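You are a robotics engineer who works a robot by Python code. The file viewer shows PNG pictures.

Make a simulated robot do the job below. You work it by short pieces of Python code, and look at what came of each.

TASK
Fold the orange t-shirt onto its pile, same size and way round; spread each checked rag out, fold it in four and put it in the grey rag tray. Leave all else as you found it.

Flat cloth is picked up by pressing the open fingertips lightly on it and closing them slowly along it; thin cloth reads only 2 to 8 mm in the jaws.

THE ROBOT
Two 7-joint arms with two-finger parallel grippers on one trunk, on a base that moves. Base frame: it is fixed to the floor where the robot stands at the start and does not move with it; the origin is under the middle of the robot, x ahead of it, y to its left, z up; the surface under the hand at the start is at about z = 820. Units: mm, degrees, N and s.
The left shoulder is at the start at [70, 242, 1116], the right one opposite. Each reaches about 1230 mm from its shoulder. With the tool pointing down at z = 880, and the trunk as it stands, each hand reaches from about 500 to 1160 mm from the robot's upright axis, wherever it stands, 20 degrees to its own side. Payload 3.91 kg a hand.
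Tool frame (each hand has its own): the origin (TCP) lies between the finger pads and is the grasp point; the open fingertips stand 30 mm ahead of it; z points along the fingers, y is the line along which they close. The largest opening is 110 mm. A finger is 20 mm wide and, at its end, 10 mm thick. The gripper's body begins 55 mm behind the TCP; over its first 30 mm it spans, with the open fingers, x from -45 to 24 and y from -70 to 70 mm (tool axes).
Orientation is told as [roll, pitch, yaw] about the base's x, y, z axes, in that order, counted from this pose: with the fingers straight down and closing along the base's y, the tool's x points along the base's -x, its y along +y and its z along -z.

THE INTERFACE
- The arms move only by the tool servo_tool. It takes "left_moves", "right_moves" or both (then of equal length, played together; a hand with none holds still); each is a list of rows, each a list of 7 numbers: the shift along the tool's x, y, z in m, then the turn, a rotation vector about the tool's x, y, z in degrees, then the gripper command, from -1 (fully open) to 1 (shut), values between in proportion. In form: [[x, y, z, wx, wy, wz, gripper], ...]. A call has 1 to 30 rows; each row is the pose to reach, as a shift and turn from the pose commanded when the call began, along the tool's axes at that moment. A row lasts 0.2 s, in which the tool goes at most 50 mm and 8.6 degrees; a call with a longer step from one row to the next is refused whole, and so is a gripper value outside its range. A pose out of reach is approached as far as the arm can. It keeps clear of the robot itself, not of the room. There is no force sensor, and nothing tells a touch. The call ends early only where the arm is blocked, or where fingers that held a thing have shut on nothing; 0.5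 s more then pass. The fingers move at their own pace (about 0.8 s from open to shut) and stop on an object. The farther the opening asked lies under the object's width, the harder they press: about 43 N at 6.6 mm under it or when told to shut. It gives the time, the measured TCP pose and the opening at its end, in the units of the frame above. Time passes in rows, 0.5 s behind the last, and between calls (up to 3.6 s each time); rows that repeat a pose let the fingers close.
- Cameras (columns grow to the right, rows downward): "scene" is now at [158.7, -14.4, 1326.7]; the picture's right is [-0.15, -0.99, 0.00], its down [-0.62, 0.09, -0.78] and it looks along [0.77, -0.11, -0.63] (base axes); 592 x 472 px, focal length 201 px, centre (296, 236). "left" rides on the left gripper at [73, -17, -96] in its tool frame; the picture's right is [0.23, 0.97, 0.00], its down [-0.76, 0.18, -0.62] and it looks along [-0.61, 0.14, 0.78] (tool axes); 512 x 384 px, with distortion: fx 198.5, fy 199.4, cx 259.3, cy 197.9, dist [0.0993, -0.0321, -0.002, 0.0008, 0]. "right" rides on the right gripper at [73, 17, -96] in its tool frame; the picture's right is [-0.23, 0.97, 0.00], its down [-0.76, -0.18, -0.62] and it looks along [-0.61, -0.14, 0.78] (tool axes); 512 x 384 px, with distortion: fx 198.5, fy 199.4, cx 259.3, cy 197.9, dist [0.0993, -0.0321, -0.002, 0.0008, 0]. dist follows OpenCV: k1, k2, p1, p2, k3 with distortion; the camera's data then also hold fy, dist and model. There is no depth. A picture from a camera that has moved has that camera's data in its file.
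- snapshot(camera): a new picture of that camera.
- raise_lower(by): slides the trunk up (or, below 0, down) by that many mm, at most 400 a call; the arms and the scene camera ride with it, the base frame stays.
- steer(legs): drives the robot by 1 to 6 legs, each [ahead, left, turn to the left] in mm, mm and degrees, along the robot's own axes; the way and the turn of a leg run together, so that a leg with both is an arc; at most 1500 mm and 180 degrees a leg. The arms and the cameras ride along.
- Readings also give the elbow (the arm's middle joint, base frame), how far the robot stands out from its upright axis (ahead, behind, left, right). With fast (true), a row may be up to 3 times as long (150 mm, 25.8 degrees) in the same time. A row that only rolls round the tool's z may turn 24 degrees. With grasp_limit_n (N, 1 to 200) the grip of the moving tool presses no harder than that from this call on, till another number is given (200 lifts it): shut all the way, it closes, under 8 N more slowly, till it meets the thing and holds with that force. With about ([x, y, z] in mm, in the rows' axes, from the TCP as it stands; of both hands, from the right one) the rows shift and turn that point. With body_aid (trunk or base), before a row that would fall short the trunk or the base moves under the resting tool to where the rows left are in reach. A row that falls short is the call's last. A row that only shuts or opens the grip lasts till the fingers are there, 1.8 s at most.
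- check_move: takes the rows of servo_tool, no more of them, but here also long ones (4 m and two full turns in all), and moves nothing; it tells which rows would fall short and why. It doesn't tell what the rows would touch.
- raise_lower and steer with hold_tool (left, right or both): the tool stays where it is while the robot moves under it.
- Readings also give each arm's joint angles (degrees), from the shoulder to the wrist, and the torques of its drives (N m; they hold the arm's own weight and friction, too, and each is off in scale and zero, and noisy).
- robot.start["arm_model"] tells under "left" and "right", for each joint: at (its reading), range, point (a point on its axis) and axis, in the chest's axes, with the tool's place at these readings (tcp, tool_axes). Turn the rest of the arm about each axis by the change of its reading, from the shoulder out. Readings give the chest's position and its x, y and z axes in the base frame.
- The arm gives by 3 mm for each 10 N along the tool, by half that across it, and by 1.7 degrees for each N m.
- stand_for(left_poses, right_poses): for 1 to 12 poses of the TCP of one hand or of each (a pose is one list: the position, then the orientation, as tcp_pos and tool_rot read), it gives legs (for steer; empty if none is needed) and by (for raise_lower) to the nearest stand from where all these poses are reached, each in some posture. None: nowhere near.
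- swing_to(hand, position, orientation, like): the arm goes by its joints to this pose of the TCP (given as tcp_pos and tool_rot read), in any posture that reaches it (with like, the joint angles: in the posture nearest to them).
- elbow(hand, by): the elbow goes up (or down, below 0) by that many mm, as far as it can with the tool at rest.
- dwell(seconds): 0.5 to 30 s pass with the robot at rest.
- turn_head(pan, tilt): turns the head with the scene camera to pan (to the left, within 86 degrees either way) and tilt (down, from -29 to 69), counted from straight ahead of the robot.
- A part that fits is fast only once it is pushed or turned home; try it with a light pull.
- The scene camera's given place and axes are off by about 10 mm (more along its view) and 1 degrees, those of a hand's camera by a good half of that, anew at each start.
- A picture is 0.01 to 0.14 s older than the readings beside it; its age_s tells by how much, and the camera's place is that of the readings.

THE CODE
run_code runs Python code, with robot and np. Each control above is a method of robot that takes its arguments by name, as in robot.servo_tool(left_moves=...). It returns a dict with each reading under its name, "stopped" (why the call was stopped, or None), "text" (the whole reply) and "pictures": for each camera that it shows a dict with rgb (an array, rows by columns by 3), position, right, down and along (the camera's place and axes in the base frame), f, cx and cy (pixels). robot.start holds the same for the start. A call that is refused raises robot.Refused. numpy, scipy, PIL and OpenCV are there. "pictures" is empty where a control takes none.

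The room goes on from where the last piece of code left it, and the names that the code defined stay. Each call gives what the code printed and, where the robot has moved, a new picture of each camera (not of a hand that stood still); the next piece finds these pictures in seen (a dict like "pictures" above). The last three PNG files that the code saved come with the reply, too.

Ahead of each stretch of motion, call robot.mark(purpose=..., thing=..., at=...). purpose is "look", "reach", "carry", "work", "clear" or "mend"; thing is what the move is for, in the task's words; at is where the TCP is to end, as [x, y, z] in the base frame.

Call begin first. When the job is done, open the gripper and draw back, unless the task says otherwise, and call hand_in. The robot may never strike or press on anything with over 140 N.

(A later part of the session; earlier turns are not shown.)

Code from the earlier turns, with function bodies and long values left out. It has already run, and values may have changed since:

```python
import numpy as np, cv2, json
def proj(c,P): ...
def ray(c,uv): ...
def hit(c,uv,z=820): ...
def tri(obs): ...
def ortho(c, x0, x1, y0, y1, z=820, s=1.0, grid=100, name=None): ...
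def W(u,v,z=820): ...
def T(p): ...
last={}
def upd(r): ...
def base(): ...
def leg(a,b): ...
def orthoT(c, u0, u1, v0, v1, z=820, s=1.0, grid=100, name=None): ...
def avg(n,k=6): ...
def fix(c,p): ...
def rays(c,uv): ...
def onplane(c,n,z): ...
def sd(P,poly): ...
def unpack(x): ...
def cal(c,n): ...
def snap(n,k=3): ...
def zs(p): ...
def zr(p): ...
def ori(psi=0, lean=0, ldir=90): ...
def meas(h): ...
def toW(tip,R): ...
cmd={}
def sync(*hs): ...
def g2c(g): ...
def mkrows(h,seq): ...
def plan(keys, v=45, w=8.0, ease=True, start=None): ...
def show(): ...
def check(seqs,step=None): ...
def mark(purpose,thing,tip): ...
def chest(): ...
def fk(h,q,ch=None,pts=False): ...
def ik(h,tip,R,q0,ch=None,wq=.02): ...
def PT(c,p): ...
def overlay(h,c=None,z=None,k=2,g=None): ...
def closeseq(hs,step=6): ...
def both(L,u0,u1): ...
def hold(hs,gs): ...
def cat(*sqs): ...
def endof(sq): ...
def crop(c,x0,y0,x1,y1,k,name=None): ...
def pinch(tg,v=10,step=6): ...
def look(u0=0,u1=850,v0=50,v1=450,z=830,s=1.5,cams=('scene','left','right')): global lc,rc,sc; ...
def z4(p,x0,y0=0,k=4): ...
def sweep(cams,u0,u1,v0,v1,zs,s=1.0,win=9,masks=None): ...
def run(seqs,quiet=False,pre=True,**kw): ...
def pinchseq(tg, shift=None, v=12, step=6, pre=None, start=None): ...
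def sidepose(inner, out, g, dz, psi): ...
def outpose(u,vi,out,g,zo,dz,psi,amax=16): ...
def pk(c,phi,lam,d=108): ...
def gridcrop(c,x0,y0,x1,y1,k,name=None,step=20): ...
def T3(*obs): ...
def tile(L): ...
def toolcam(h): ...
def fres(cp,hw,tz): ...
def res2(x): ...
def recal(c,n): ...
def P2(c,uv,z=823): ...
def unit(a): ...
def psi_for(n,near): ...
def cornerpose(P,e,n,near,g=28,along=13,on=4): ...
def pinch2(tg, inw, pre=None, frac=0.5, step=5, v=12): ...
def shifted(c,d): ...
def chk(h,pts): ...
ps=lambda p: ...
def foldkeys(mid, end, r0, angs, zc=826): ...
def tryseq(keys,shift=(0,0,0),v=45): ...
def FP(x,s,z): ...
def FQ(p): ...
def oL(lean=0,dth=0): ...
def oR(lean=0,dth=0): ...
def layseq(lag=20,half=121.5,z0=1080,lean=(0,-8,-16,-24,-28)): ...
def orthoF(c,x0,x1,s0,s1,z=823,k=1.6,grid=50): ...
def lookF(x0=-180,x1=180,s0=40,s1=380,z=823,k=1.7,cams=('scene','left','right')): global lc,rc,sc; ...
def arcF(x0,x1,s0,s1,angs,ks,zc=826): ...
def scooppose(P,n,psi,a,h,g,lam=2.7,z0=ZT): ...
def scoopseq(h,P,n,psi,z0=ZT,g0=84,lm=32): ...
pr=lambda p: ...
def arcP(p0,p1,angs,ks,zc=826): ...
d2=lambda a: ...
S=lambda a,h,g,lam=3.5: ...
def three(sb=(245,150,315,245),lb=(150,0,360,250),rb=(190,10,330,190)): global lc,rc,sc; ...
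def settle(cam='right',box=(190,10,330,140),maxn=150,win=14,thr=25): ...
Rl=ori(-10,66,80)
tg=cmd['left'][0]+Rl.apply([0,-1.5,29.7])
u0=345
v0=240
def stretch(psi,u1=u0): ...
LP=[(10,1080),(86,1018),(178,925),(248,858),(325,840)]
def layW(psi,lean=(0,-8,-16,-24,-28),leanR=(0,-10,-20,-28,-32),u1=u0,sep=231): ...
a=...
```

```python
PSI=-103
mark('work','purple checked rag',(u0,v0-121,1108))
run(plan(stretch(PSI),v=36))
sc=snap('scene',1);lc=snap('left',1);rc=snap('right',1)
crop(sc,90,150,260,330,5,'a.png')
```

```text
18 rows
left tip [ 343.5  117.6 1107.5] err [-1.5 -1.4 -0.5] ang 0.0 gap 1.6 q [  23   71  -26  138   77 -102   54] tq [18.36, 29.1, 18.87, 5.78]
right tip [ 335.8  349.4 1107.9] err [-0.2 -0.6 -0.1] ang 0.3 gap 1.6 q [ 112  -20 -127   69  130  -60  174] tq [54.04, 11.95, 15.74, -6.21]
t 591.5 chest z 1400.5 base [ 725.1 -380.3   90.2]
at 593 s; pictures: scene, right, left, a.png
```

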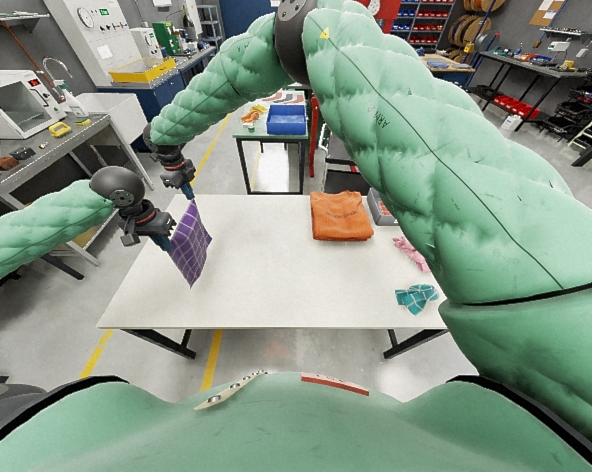

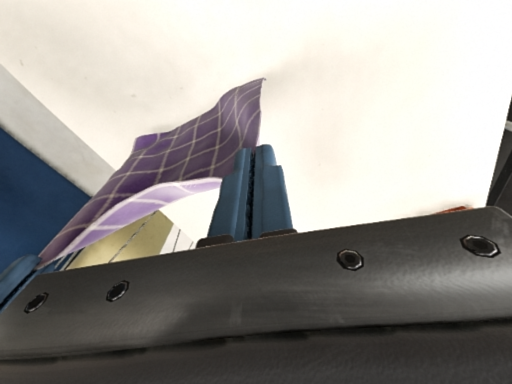

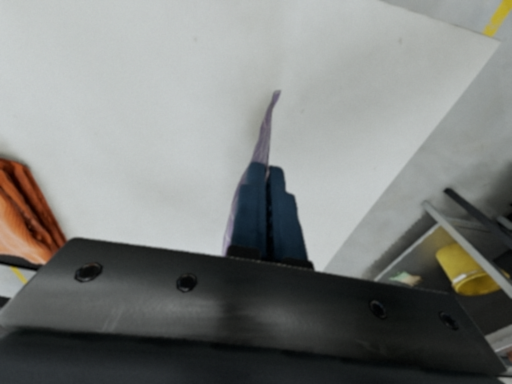

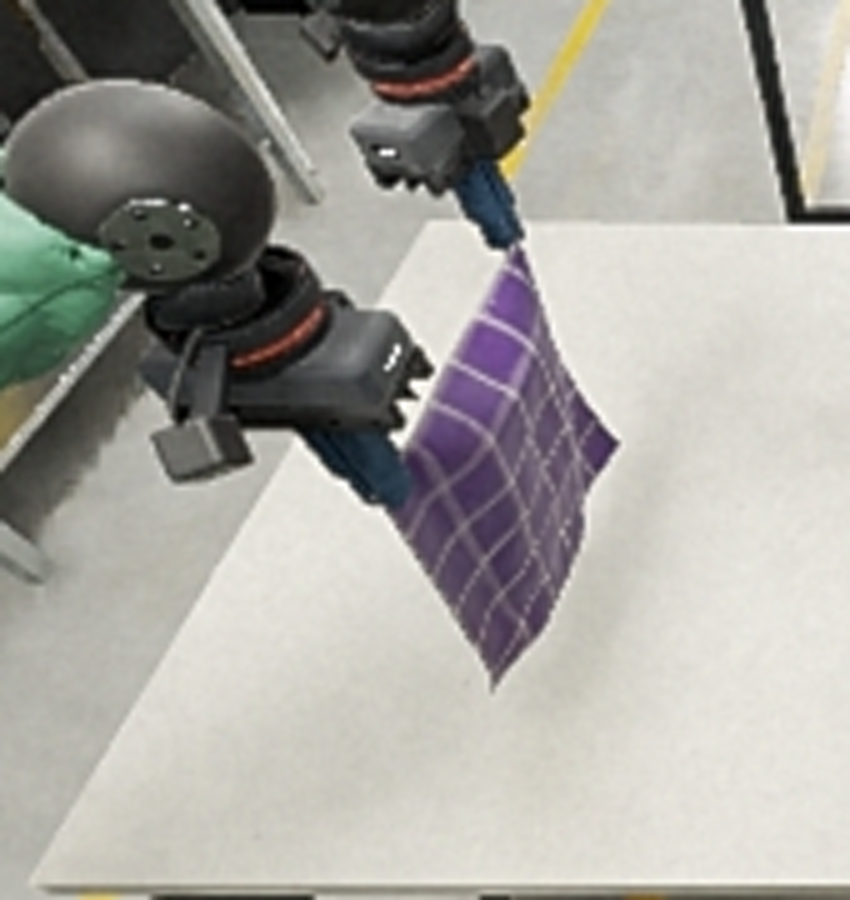

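```python
def layW(psis,lean=(0,-8,-16,-24,-28),leanR=(0,-10,-20,-30,-36),u1=u0,sep=236):
    L=[];Rr=[]
    for (s,z),l,lr,psi in zip(LP,lean,leanR,psis):
        R1=ori(0,l,0);R2=ori(psi,lr,0);t=np.array([u1+s,v0-121,z]);hem=t+R1.apply([0,0,-12.5])+[0,sep,0]
        L.append((t,R1,0));Rr.append((hem-R2.apply([-9,0,-12]),R2,0))
    return {'left':L,'right':Rr}
k=layW([-101,-99,-97,-95,-95]);print([x[0] for x in k['right']])
sq=plan(k,v=[36,36,36,32,26]);check(sq)
```

```text
[array([ 346.2,  356.7, 1080.5]), array([ 421.9,  356.4, 1020.1]), array([513.9, 356.1, 928.8]), array([584.3, 355.8, 863.5]), array([661.6, 355.8, 846.6])]
15 rows: every row is in reach
at 595 s; pictures: scene
```

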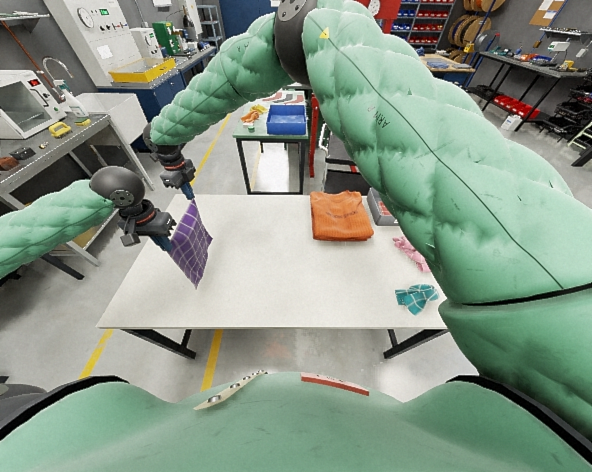

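```python
mark('work','purple checked rag',k['left'][-1][0])
run(sq)
look(380,740,70,420,z=823,s=1.6)
crop(rc,100,20,400,260,3,'b.png')
```

```text
15 rows
left tip [669.9 119.4 839.2] err [-0.1  0.4 -0.8] ang 0.3 gap 1.6 q [  67   23 -110  115   62 -102   99] tq [37.3, 0.71, 18.76, 10.27]
right tip [661.8 356.3 846.2] err [ 0.2  0.5 -0.4] ang 0.3 gap 1.6 q [  86   24 -126   93  112  -20  143] tq [54.55, 1.49, 19.95, 4.83]
t 598.9 chest z 1400.8 base [ 725.2 -380.2   90.2]
at 599 s; pictures: scene, right, left, a.png, b.png
```

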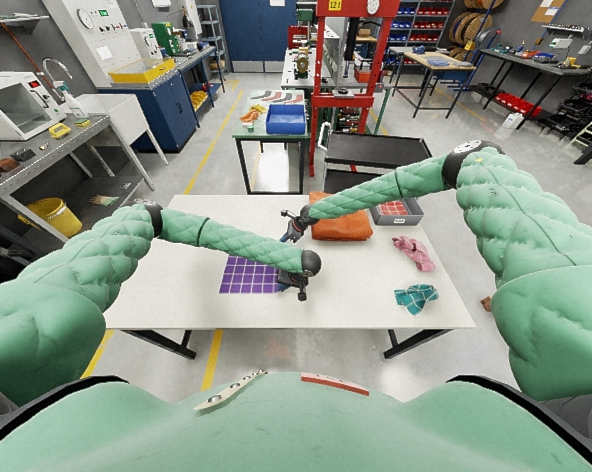

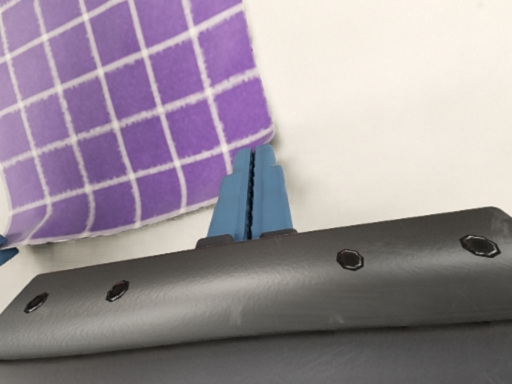

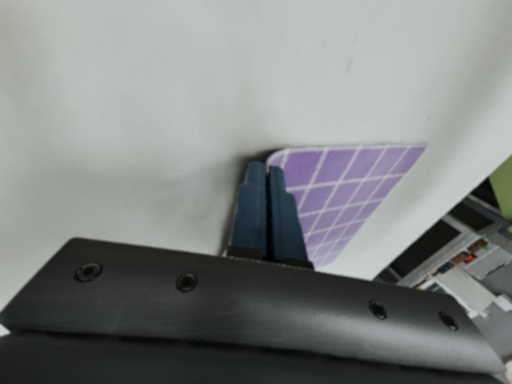

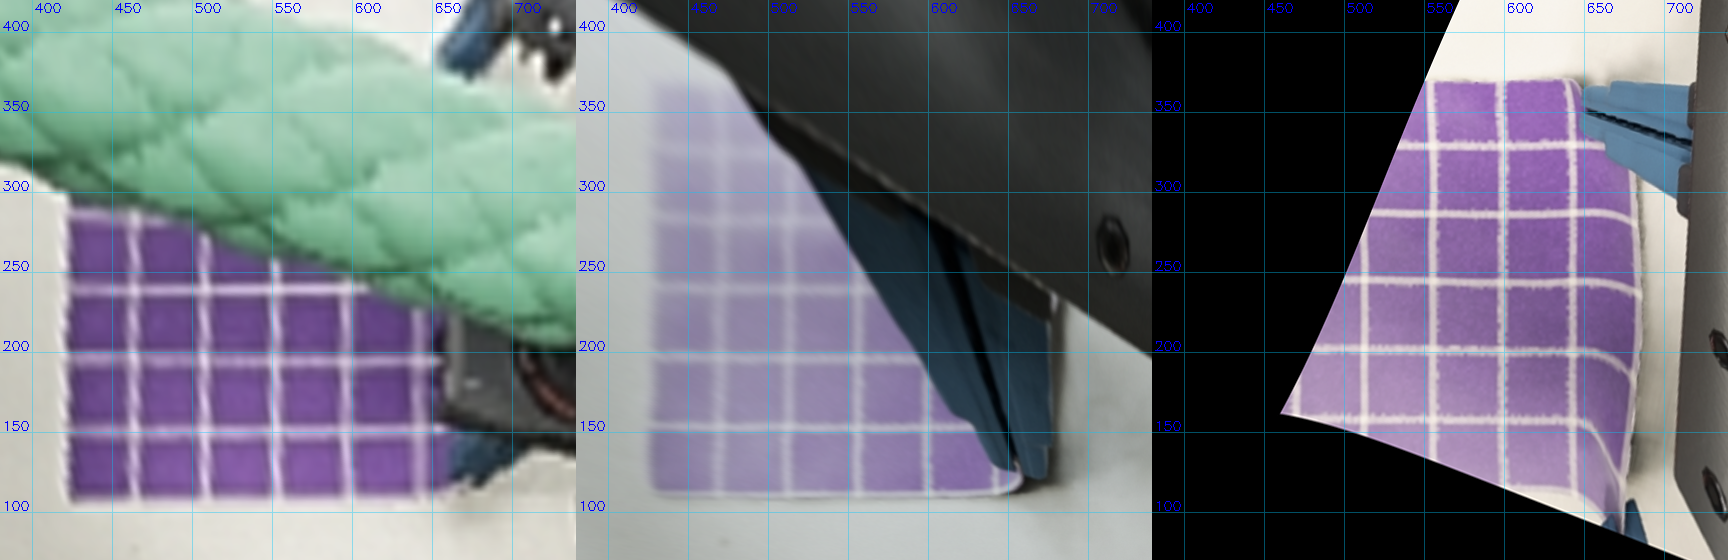

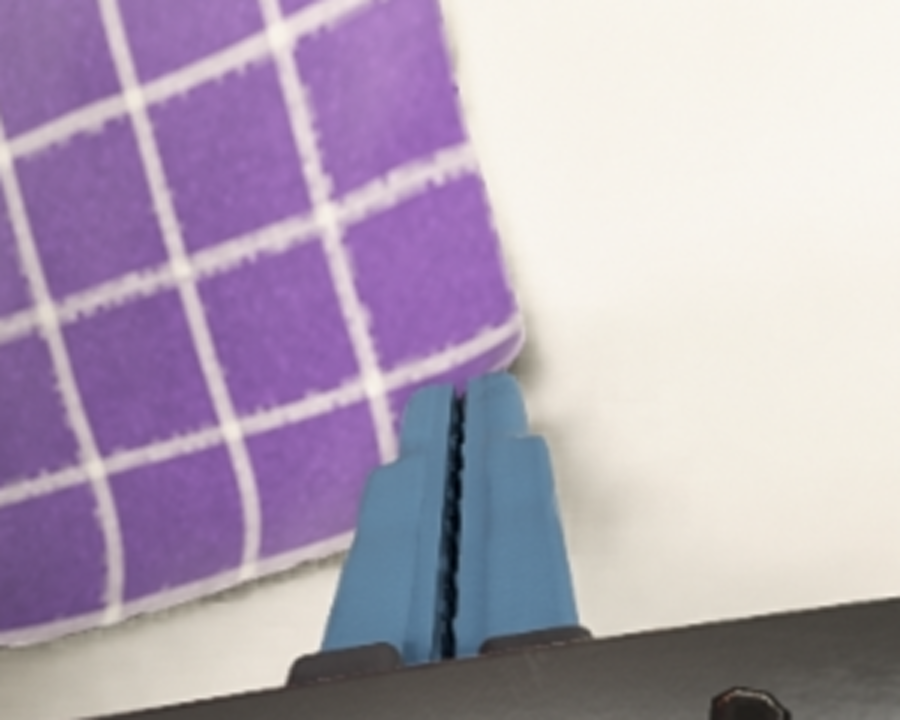

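```python
def foldW(psis,uE=425,uH=686,leans=(-16,4,24,38,42),leansR=(-20,2,22,38,44),sep=236):
    c=(uE+uH)/2;r=(uH-uE)/2-12;L=[];Rr=[]
    pts=[np.array([c+r*k*np.cos(np.radians(a)),v0-121,826+r*k*np.sin(np.radians(a))]) for a,k in zip([42,90,135,163],[.93,.88,.93,.99])]+[np.array([uE+11.5,v0-121,837.5])]
    for t,l,lr,psi,dz in zip(pts,leans,leansR,psis,(0,0,0,2,4)):
        R1=ori(0,l,0);R2=ori(psi,lr,0);hem=t+R1.apply([0,0,-12.5])+[0,sep,dz]
        L.append((t,R1,0));Rr.append((hem-R2.apply([-9,0,-12]),R2,0))
    return {'left':L,'right':Rr}
for ps in ([-100,-104,-104,-104,-104],[-104,-112,-118,-120,-120],[-108,-120,-130,-135,-135]):
    k=foldW(ps);sq=plan(k,v=[30,30,30,24,14]);check(sq)
print([x[0] for x in k['right']],[x[0] for x in k['left']])
```

```text
15 rows: right hand would fall short: row 13, 14, 15 (row 13: the arm would meet the robot's body; short by 15.0 mm and 4.0 degrees; the last pose is in reach with the trunk moved by -300.0 mm; with body_aid the robot looks for a place from which the rows are in reach)
15 rows: right hand would fall short: row 10, 11, 12, 13, 14, 15 (row 10: joint 6, 7 at its end (1 is at the shoulder); short by 26.0 mm and 7.0 degrees; the last pose is in reach with the trunk moved by -300.0 mm; with body_aid the robot looks for a place from which the rows are in reach)
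15 rows: right hand would fall short: row 8, 9, 10, 11, 12, 13, 14, 15 (row 8: joint 6, 7 at its end (1 is at the shoulder); short by 17.0 mm and 4.0 degrees; the last pose is in reach with the trunk moved by -300.0 mm; with body_aid the robot looks for a place from which the rows are in reach)
[array([628.7, 357.8, 903.4]), array([547.3, 359.5, 930.5]), array([470.6, 360.8, 901.6]), array([438. , 361.4, 858.8]), array([431.9, 361.4, 837.7])] [array([637.4, 119. , 899.7]), array([555.5, 119. , 930.3]), array([477.6, 119. , 903.9]), array([443.3, 119. , 860.3]), array([436.5, 119. , 837.5])]
at 599 s; pictures: scene
```

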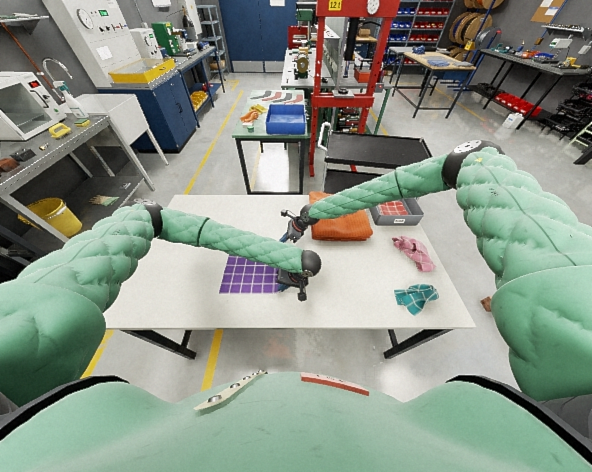

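```python
def foldW(psis,leansR,ldirs,uE=425,uH=686,leans=(-16,4,24,38,42),sep=236):
    c=(uE+uH)/2;r=(uH-uE)/2-12;L=[];Rr=[]
    pts=[np.array([c+r*k*np.cos(np.radians(a)),v0-121,826+r*k*np.sin(np.radians(a))]) for a,k in zip([42,90,135,163],[.93,.88,.93,.99])]+[np.array([uE+11.5,v0-121,837.5])]
    for t,l,lr,psi,dz,ld in zip(pts,leans,leansR,psis,(0,0,0,4,9),ldirs):
        R1=ori(0,l,0);R2=ori(psi,lr,ld);hem=t+R1.apply([0,0,-12.5])+[0,sep,dz]
        L.append((t,R1,0));Rr.append((hem-R2.apply([-9,0,-12]),R2,0))
    return {'left':L,'right':Rr}
for ps,ls,ld in (([-100,-104,-106,-106,-106],(-20,2,18,28,30),(0,0,0,0,0)),([-100,-106,-110,-112,-112],(-20,4,20,30,32),(0,45,35,35,35)),([-104,-112,-120,-124,-124],(-20,6,20,30,32),(0,45,45,45,45))):
    k=foldW(ps,ls,ld);sq=plan(k,v=[30,30,30,24,14]);check(sq)
```

```text
15 rows: every row is in reach
15 rows: every row is in reach
15 rows: right hand would fall short: row 11, 12, 13, 14, 15 (row 11: the arm would meet the robot's body; short by 7.0 mm and 1.0 degrees; the last pose is in reach with the trunk moved by -200.0 mm; with body_aid the robot looks for a place from which the rows are in reach)
at 599 s; pictures: scene
```

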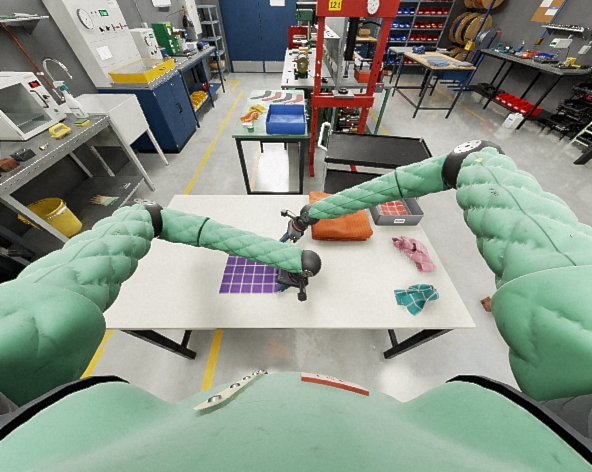

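```python
k=foldW([-100,-104,-106,-106,-106],(-20,2,18,28,30),(0,0,0,0,0))
off=[(0,0,-2),(5,-1,-2),(11,-2,-3),(14,-2,-3),(14,-2,-2)]
k['right']=[(t+o,R,g) for (t,R,g),o in zip(k['right'],off)]
print([x[0] for x in k['right']])
mark('work','purple checked rag',k['left'][-1][0])
run(plan(k,v=[30,30,30,24,14]))
look(380,640,70,420,z=825,s=2)
crop(rc,100,20,400,260,3,'b.png')
```

```text
[array([628.4, 356.6, 901.5]), array([551.3, 356.2, 928.5]), array([479. , 355.5, 898.3]), array([447.6, 355.5, 856.5]), array([440.6, 355.5, 839.1])]
15 rows
left tip [435.8 119.1 837.1] err [-0.7  0.1 -0.4] ang 0.1 gap 1.6 q [  55   73 -100  117  104  -31   20] tq [21.19, 17.87, 17.32, 9.4]
right tip [441.  356.  839.2] err [0.3 0.5 0.1] ang 0.3 gap 1.6 q [  54  -17  -76   48   35 -111  168] tq [49.36, -16.09, 14.15, 13.95]
t 606.2 chest z 1400.6 base [ 725.1 -380.3   90.2]
at 606 s; pictures: scene, right, left, a.png, b.png
```

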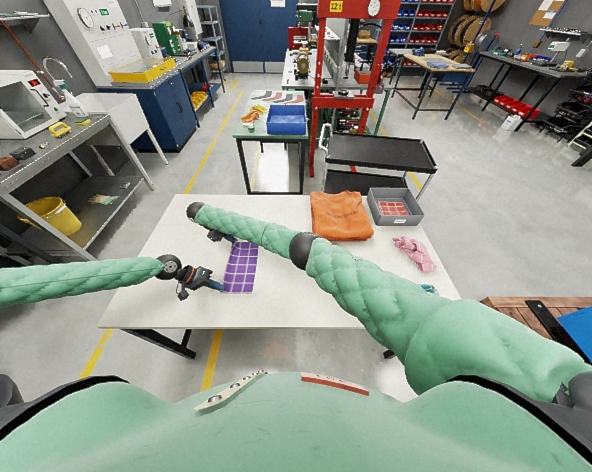

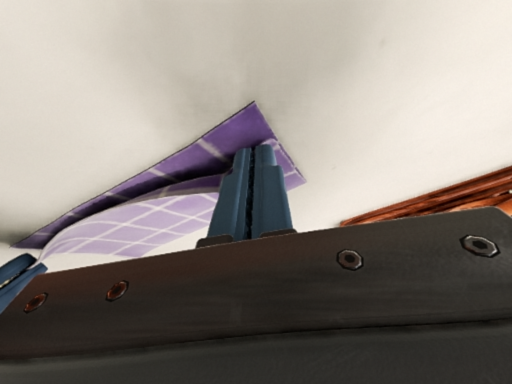

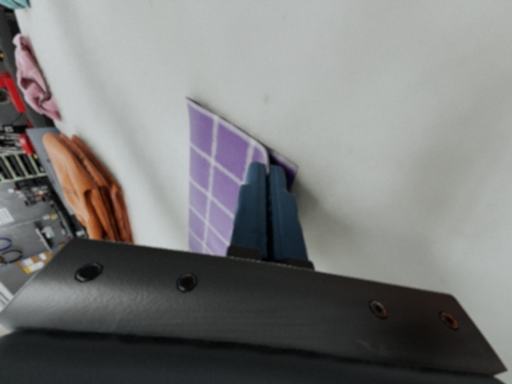

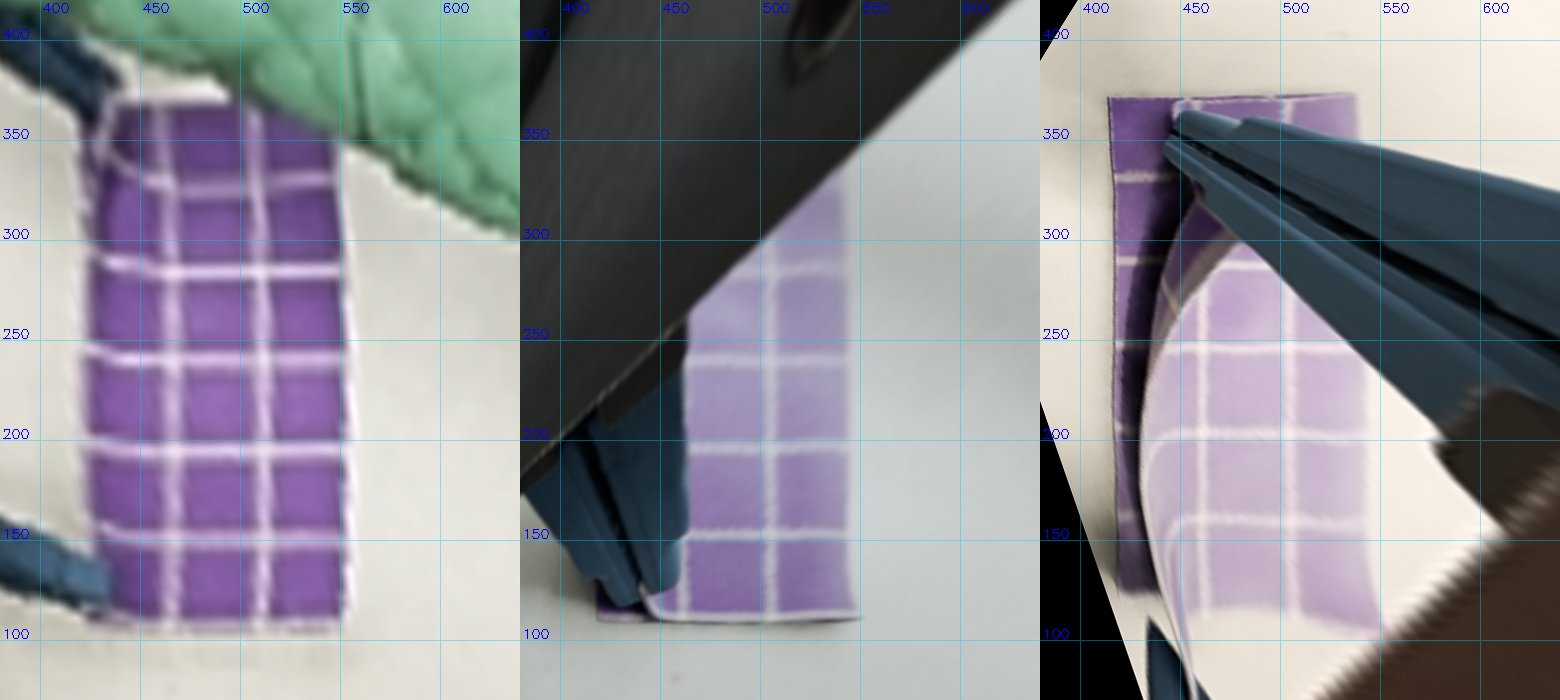

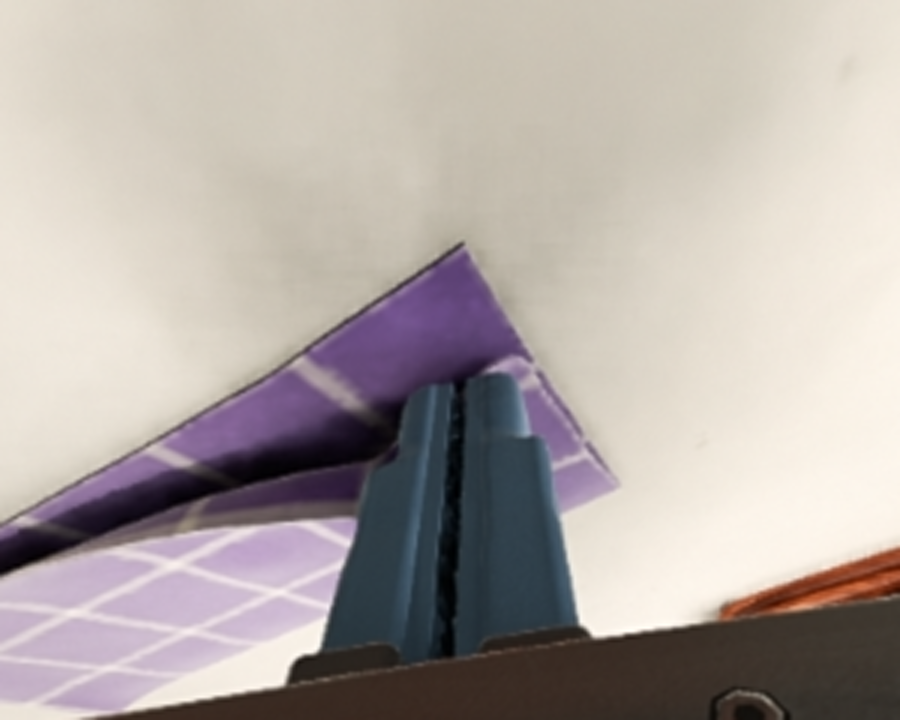

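```python
tl,Rl=cmd['left'];tr,Rr=cmd['right']
a={'left':[(tl,Rl,20)],'right':[(tr,Rr,22)]}
b=plan({'left':[((412,119,838),ori(0,42,0),20),((385,122,875),ori(-5,32,10),20),((300,150,960),ori(-30,12,20),30)],
        'right':[((426,366,841),ori(-104,27,0),22),((430,375,880),ori(-100,16,0),40),((483,338,885),ori(-90,3,-90),84)]},v=[14,28,40],start=endof(a))
sq=cat(a,b);check(sq)
mark('clear','purple checked rag',(483,338,885))
run(sq)
print(T(last['right_elbow']) if 'right_elbow' in last else [k for k in last if 'lbow' in k])
look(380,640,70,420,z=825,s=2)
crop(rc,0,0,512,300,2,'b.png')
```

```text
10 rows: every row is in reach
10 rows
left tip [301.1 148.7 960.8] err [ 1.1 -1.3  0.8] ang 0.3 gap 29.6 q [ 67  83 -94 127  76 -60  15] tq [17.22, 14.01, 19.5, 6.56]
right tip [483.6 337.9 885.9] err [ 0.6 -0.1  0.9] ang 0.2 gap 84.4 q [  49    0  -66   78   46 -100  155] tq [49.64, -9.71, 16.0, 16.08]
t 609.5 chest z 1401.2 base [ 725.1 -380.3   90.2]
[ 929.6  107.2 1056. ]
at 609 s; pictures: scene, right, left, a.png, b.png
```

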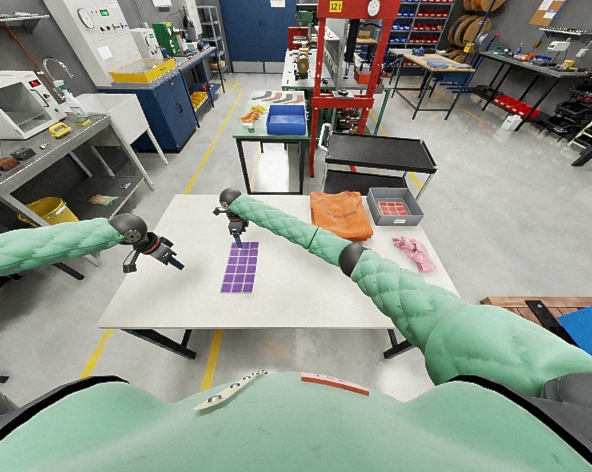

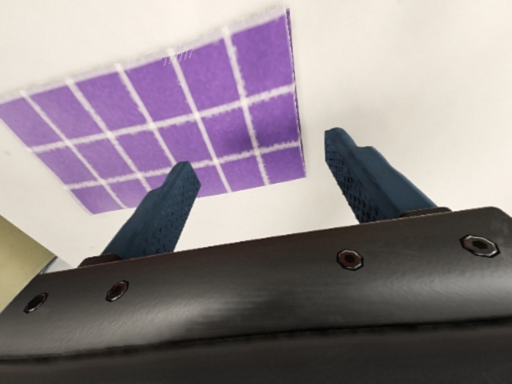

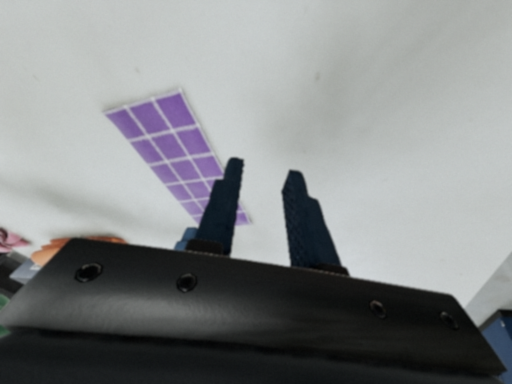

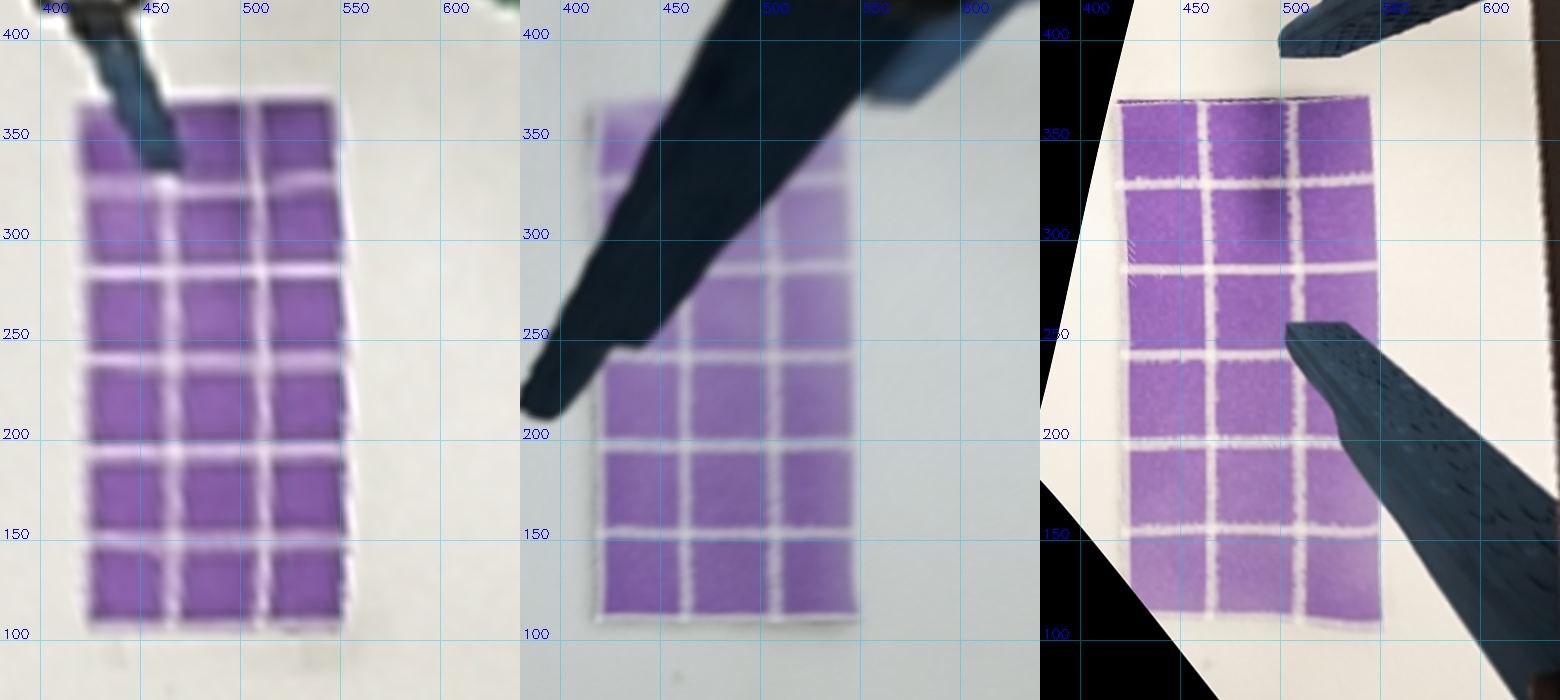

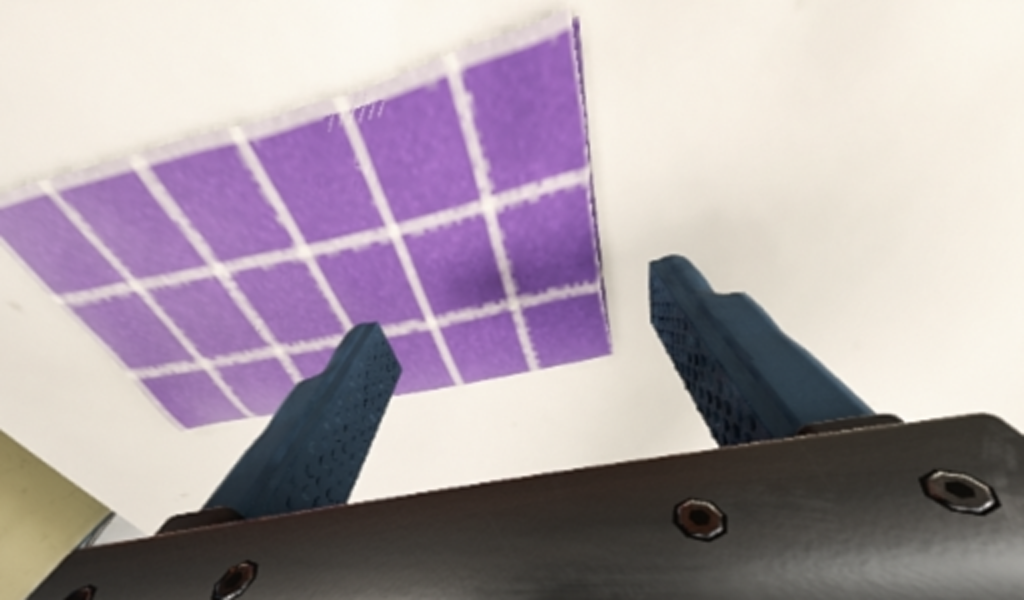

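```python
P=np.array([481.5,370.6,0]);n=d2(-89);PS=-89
S=lambda a,h,g,lam=3: scooppose(P,n,PS,a,h,g,lam)
mark('reach','purple checked rag',S(-6,-.9,84)[0])
upd(robot.elbow(hand='right',by=170));print(T(last['right_elbow']));show()
a=plan({'right':[S(-6,8,84),S(-6,-.9,84)]},v=[24,6])
b={'right':[S(-2,-.9,79),S(2,-.9,74),S(5.5,-.8,69),S(9,2,64),S(12.5,6,59),S(15.5,10,54),S(18,13.5,49)]}
run(cat(a,b))
rc=snap('right',5)
crop(rc,130,20,400,260,4,'a.png')
```

```text
[ 957.3  205.6 1230. ]
left tip [300.9 148.8 960.6] err [ 0.9 -1.2  0.6] ang 0.3 gap 29.6 q [ 67  83 -94 127  76 -60  15] tq [18.19, 13.36, 19.39, 7.01]
right tip [483.  338.3 885.5] err [-0.   0.3  0.5] ang 0.2 gap 84.4 q [ 72   3 -98  78  76 -78 168] tq [54.88, -2.69, 21.11, 7.93]
t 611.4 chest z 1401.5 base [ 725.1 -380.3   90.2]
12 rows
left tip [300.8 148.8 960.6] err [ 0.8 -1.2  0.6] ang 0.3 gap 29.6 q [ 67  83 -94 127  76 -60  15] tq [17.11, 14.11, 19.48, 6.49]
right tip [482.4 328.3 836.3] err [0.2 0.1 0.6] ang 0.3 gap 48.8 q [  69    2 -100   76   74  -76  166] tq [54.99, -3.77, 20.62, 8.54]
t 614.2 chest z 1400.4 base [ 725.1 -380.3   90.2]
at 614 s; pictures: scene, right, a.png
```

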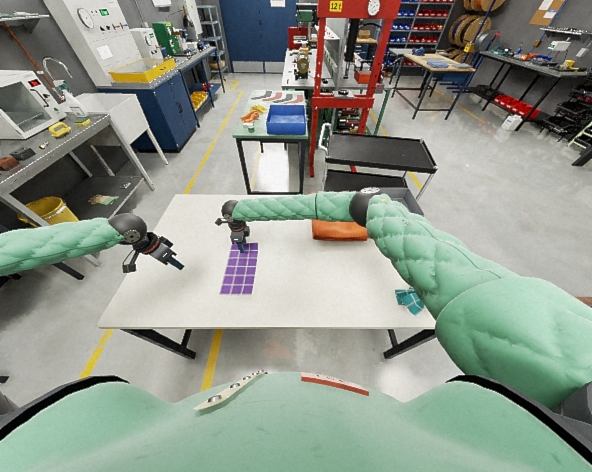

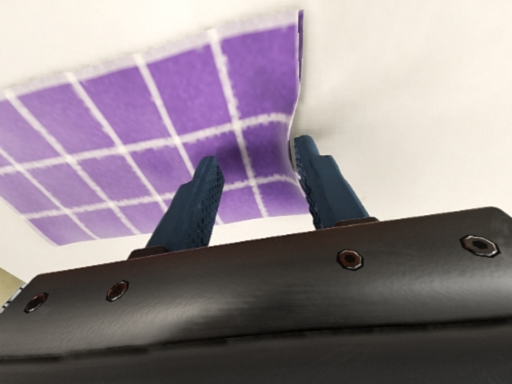

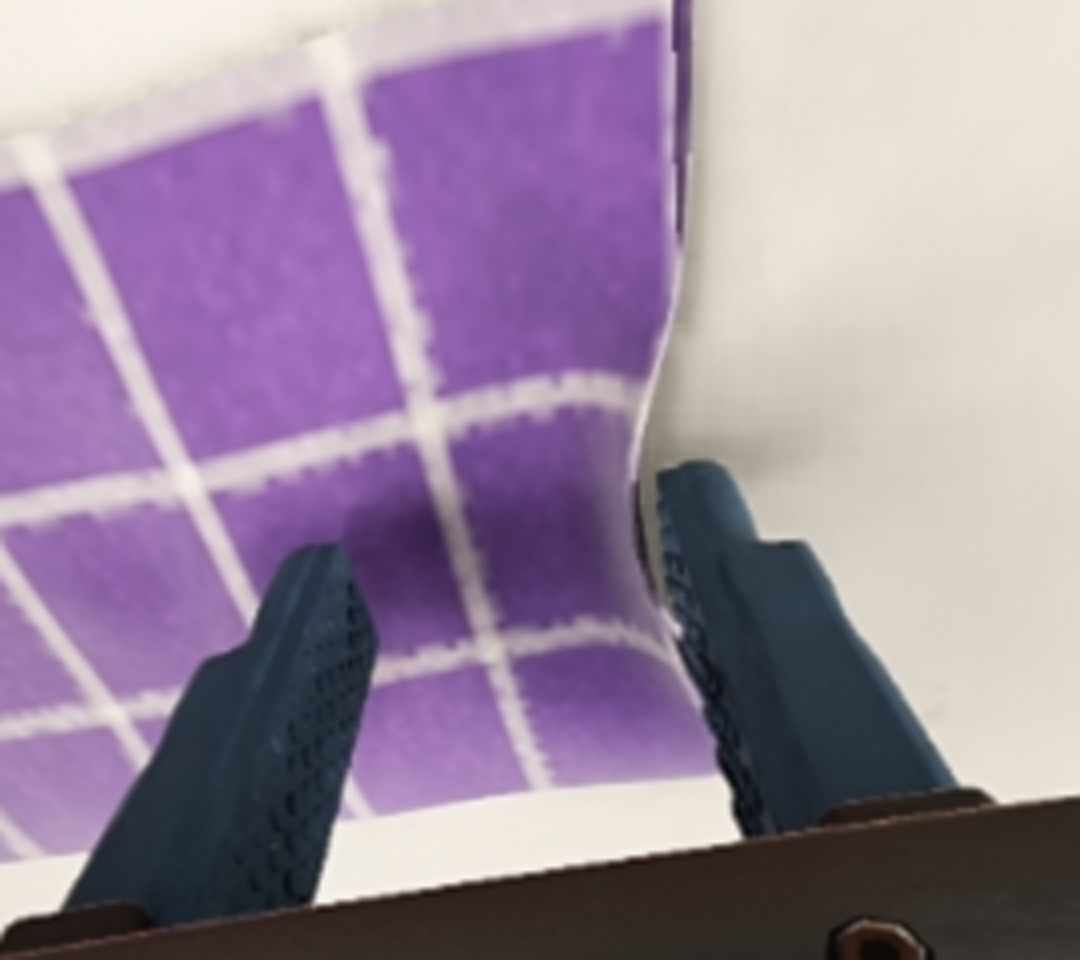

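```python
orthoT(rc,400,570,90,400,z=825,s=3.3,grid=25,name='a.png')
crop(rc,265,100,335,200,10,'b.png')
```

```text
at 614 s; pictures: a.png, b.png
```

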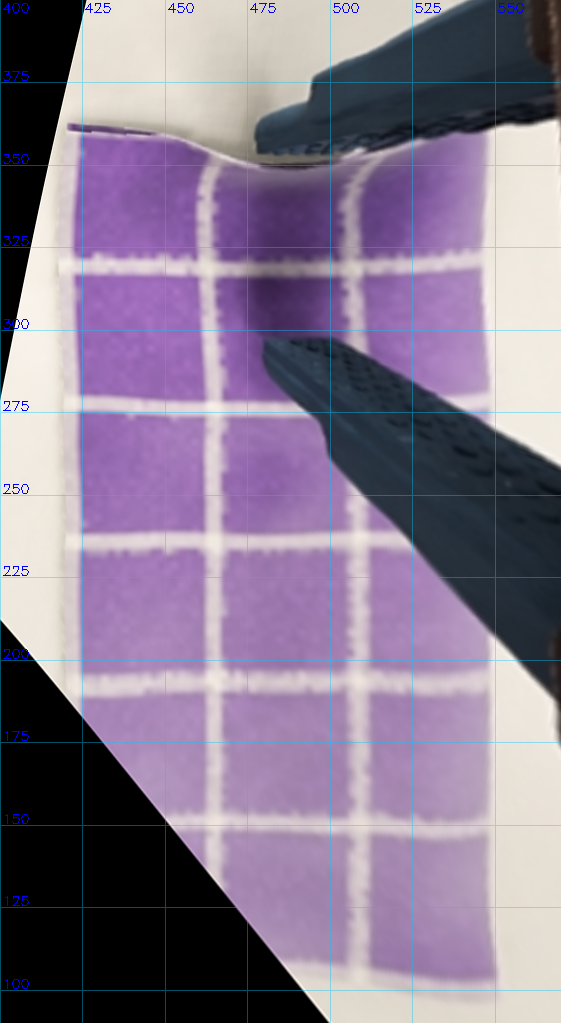

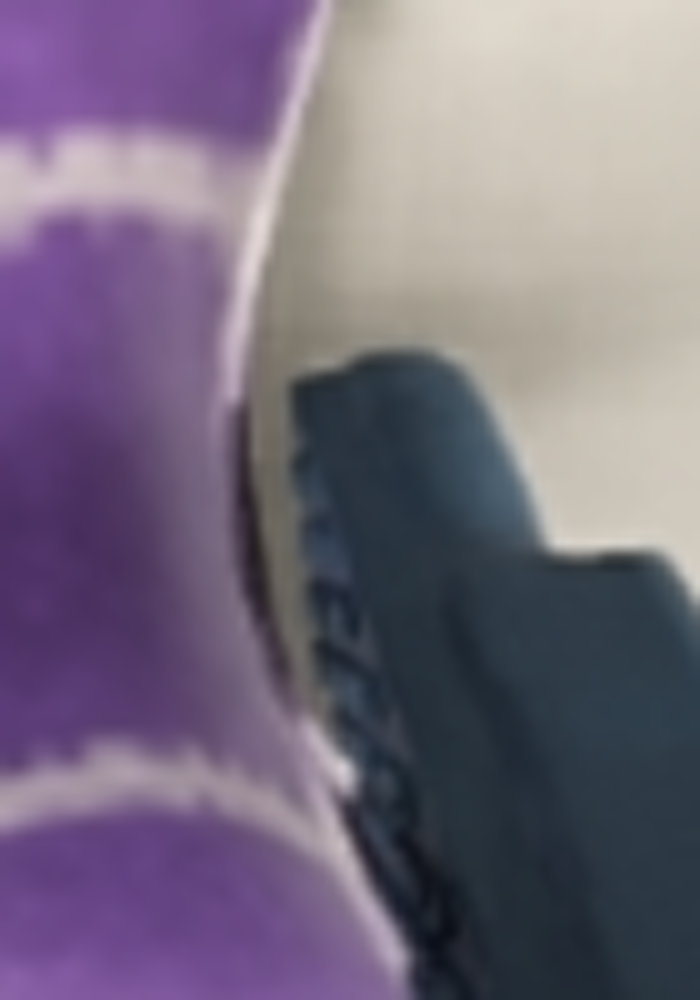

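```python
b={'right':[S(20.5,12,43),S(23,8,35),S(24,4.4,25),S(24.5,4.3,15),S(25,4.3,6)]}
t,R,_=S(25,4.3,3);b['right']+=[(t,R,0),(t,R,0)]
run(b)
assert 2.0<last['right_finger_gap']<3.2
p0=(482,349);p1=(486,114)
pts=arcP(p0,p1,[15,48,90,132,158],[.96,.88,.84,.9,.97])+[np.array([486,114,843.])]
k={'right':[(p,ori(PS,l,PS),0) for p,l in zip(pts,(3,-4,-18,-34,-44,-50))]}
sq=plan(k,v=[16,26,28,28,24,14]);check(sq)
```

```text
7 rows
left tip [300.7 148.8 960.6] err [ 0.7 -1.2  0.6] ang 0.3 gap 29.6 q [ 67  83 -94 127  76 -60  15] tq [17.5, 13.52, 19.57, 6.82]
right tip [482.2 344.2 826.2] err [0.3 0.1 0.9] ang 0.3 gap 2.4 q [  69    1 -100   72   75  -74  164] tq [55.55, -4.42, 19.89, 8.12]
t 615.9 chest z 1400.7 base [ 725.1 -380.3   90.2]
16 rows: every row is in reach
at 616 s; pictures: scene, right
```

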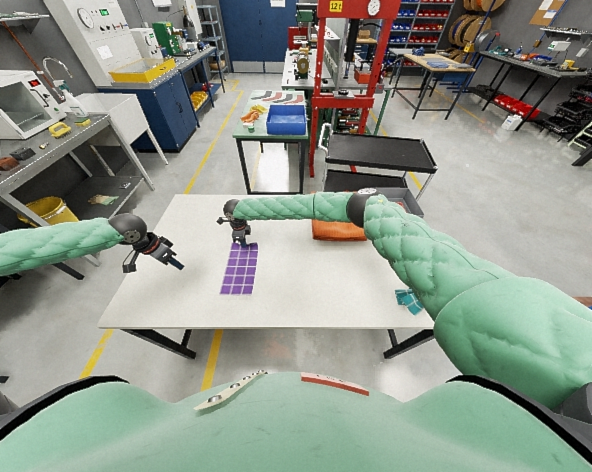

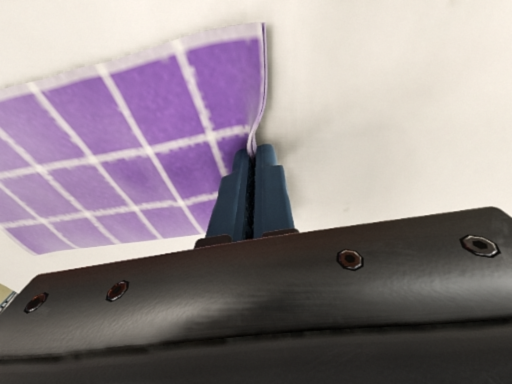

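```python
mark('work','purple checked rag',pts[-1])
run(sq)
print(T(last['right_elbow']))
look(380,600,60,300,z=826,s=2.4)
crop(rc,0,0,512,300,2,'b.png')
```

```text
16 rows
left tip [300.7 149.  960.5] err [ 0.7 -1.   0.5] ang 0.3 gap 29.6 q [ 67  83 -94 126  76 -60  14] tq [17.08, 13.75, 19.8, 6.77]
right tip [486.7 114.1 844. ] err [0.7 0.1 1. ] ang 0.2 gap 2.4 q [ 24   6 -83 108 -25 -97 169] tq [25.13, -10.92, 11.36, 19.13]
t 619.6 chest z 1400.6 base [ 725.1 -380.2   90.2]
[987.7 -83.8 909. ]
at 620 s; pictures: scene, right, a.png, b.png
```

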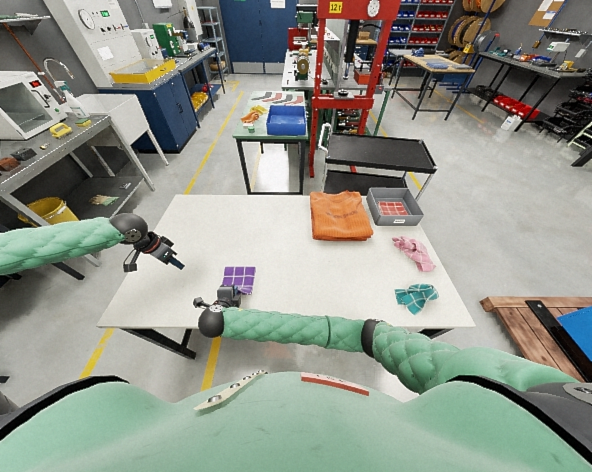

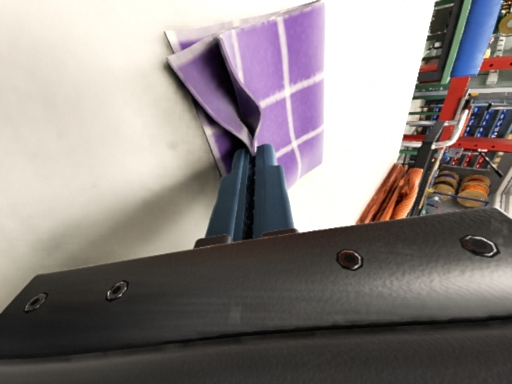

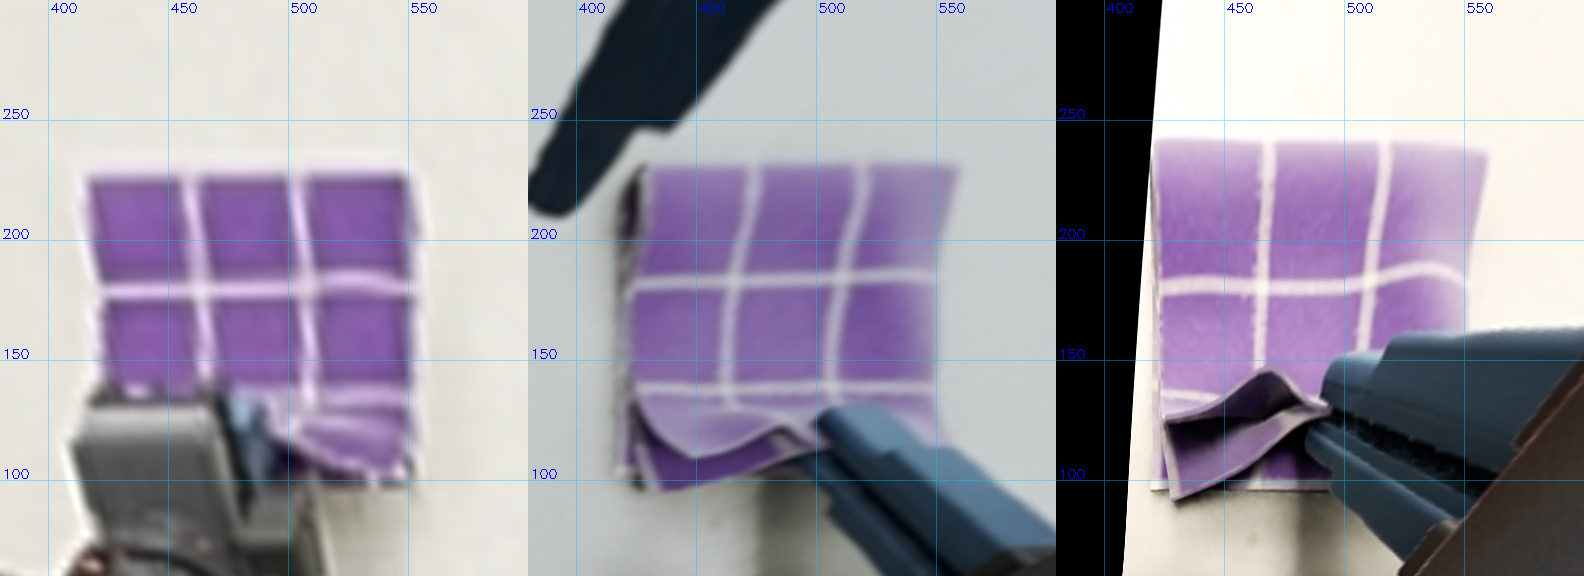

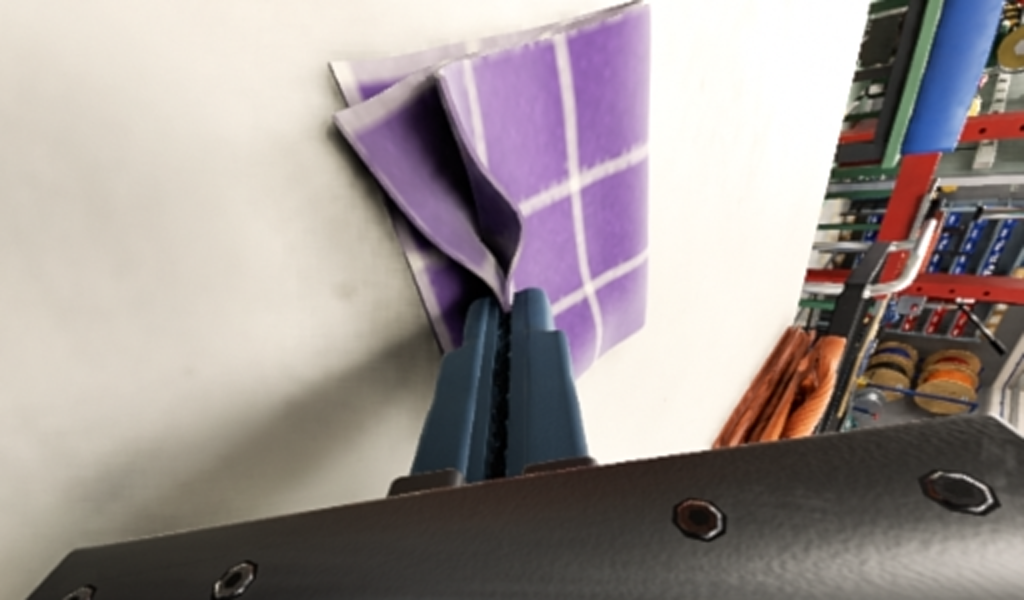

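```python
t,R=cmd['right']
a={'right':[(t,R,18)]}
b=plan({'right':[((486,100,838),ori(PS,-48,PS),18),((486,84,838),ori(PS,-46,PS),18),((492,80,885),ori(-70,-28,PS),30),((520,160,890),ori(0,3,180),72)]},v=[10,12,26,36],start=endof(a))
sq=cat(a,b);check(sq)
mark('clear','purple checked rag',(520,160,890))
run(sq)
print(T(last['right_elbow']))
look(380,600,60,300,z=826,s=2.4)
crop(rc,0,0,512,300,2,'b.png')
```

```text
18 rows: every row is in reach
18 rows
left tip [301.  148.7 960.5] err [ 1.  -1.3  0.5] ang 0.3 gap 29.6 q [ 67  83 -94 127  76 -60  14] tq [17.91, 14.39, 19.94, 6.92]
right tip [520.5 159.5 891. ] err [ 0.5 -0.5  1. ] ang 0.1 gap 72.4 q [  37    8  -68  105   39 -106   78] tq [38.23, -8.16, 14.88, 16.97]
t 624.0 chest z 1400.4 base [ 725.1 -380.3   90.2]
[1001.4   25.8  976. ]
at 624 s; pictures: scene, right, a.png, b.png
```

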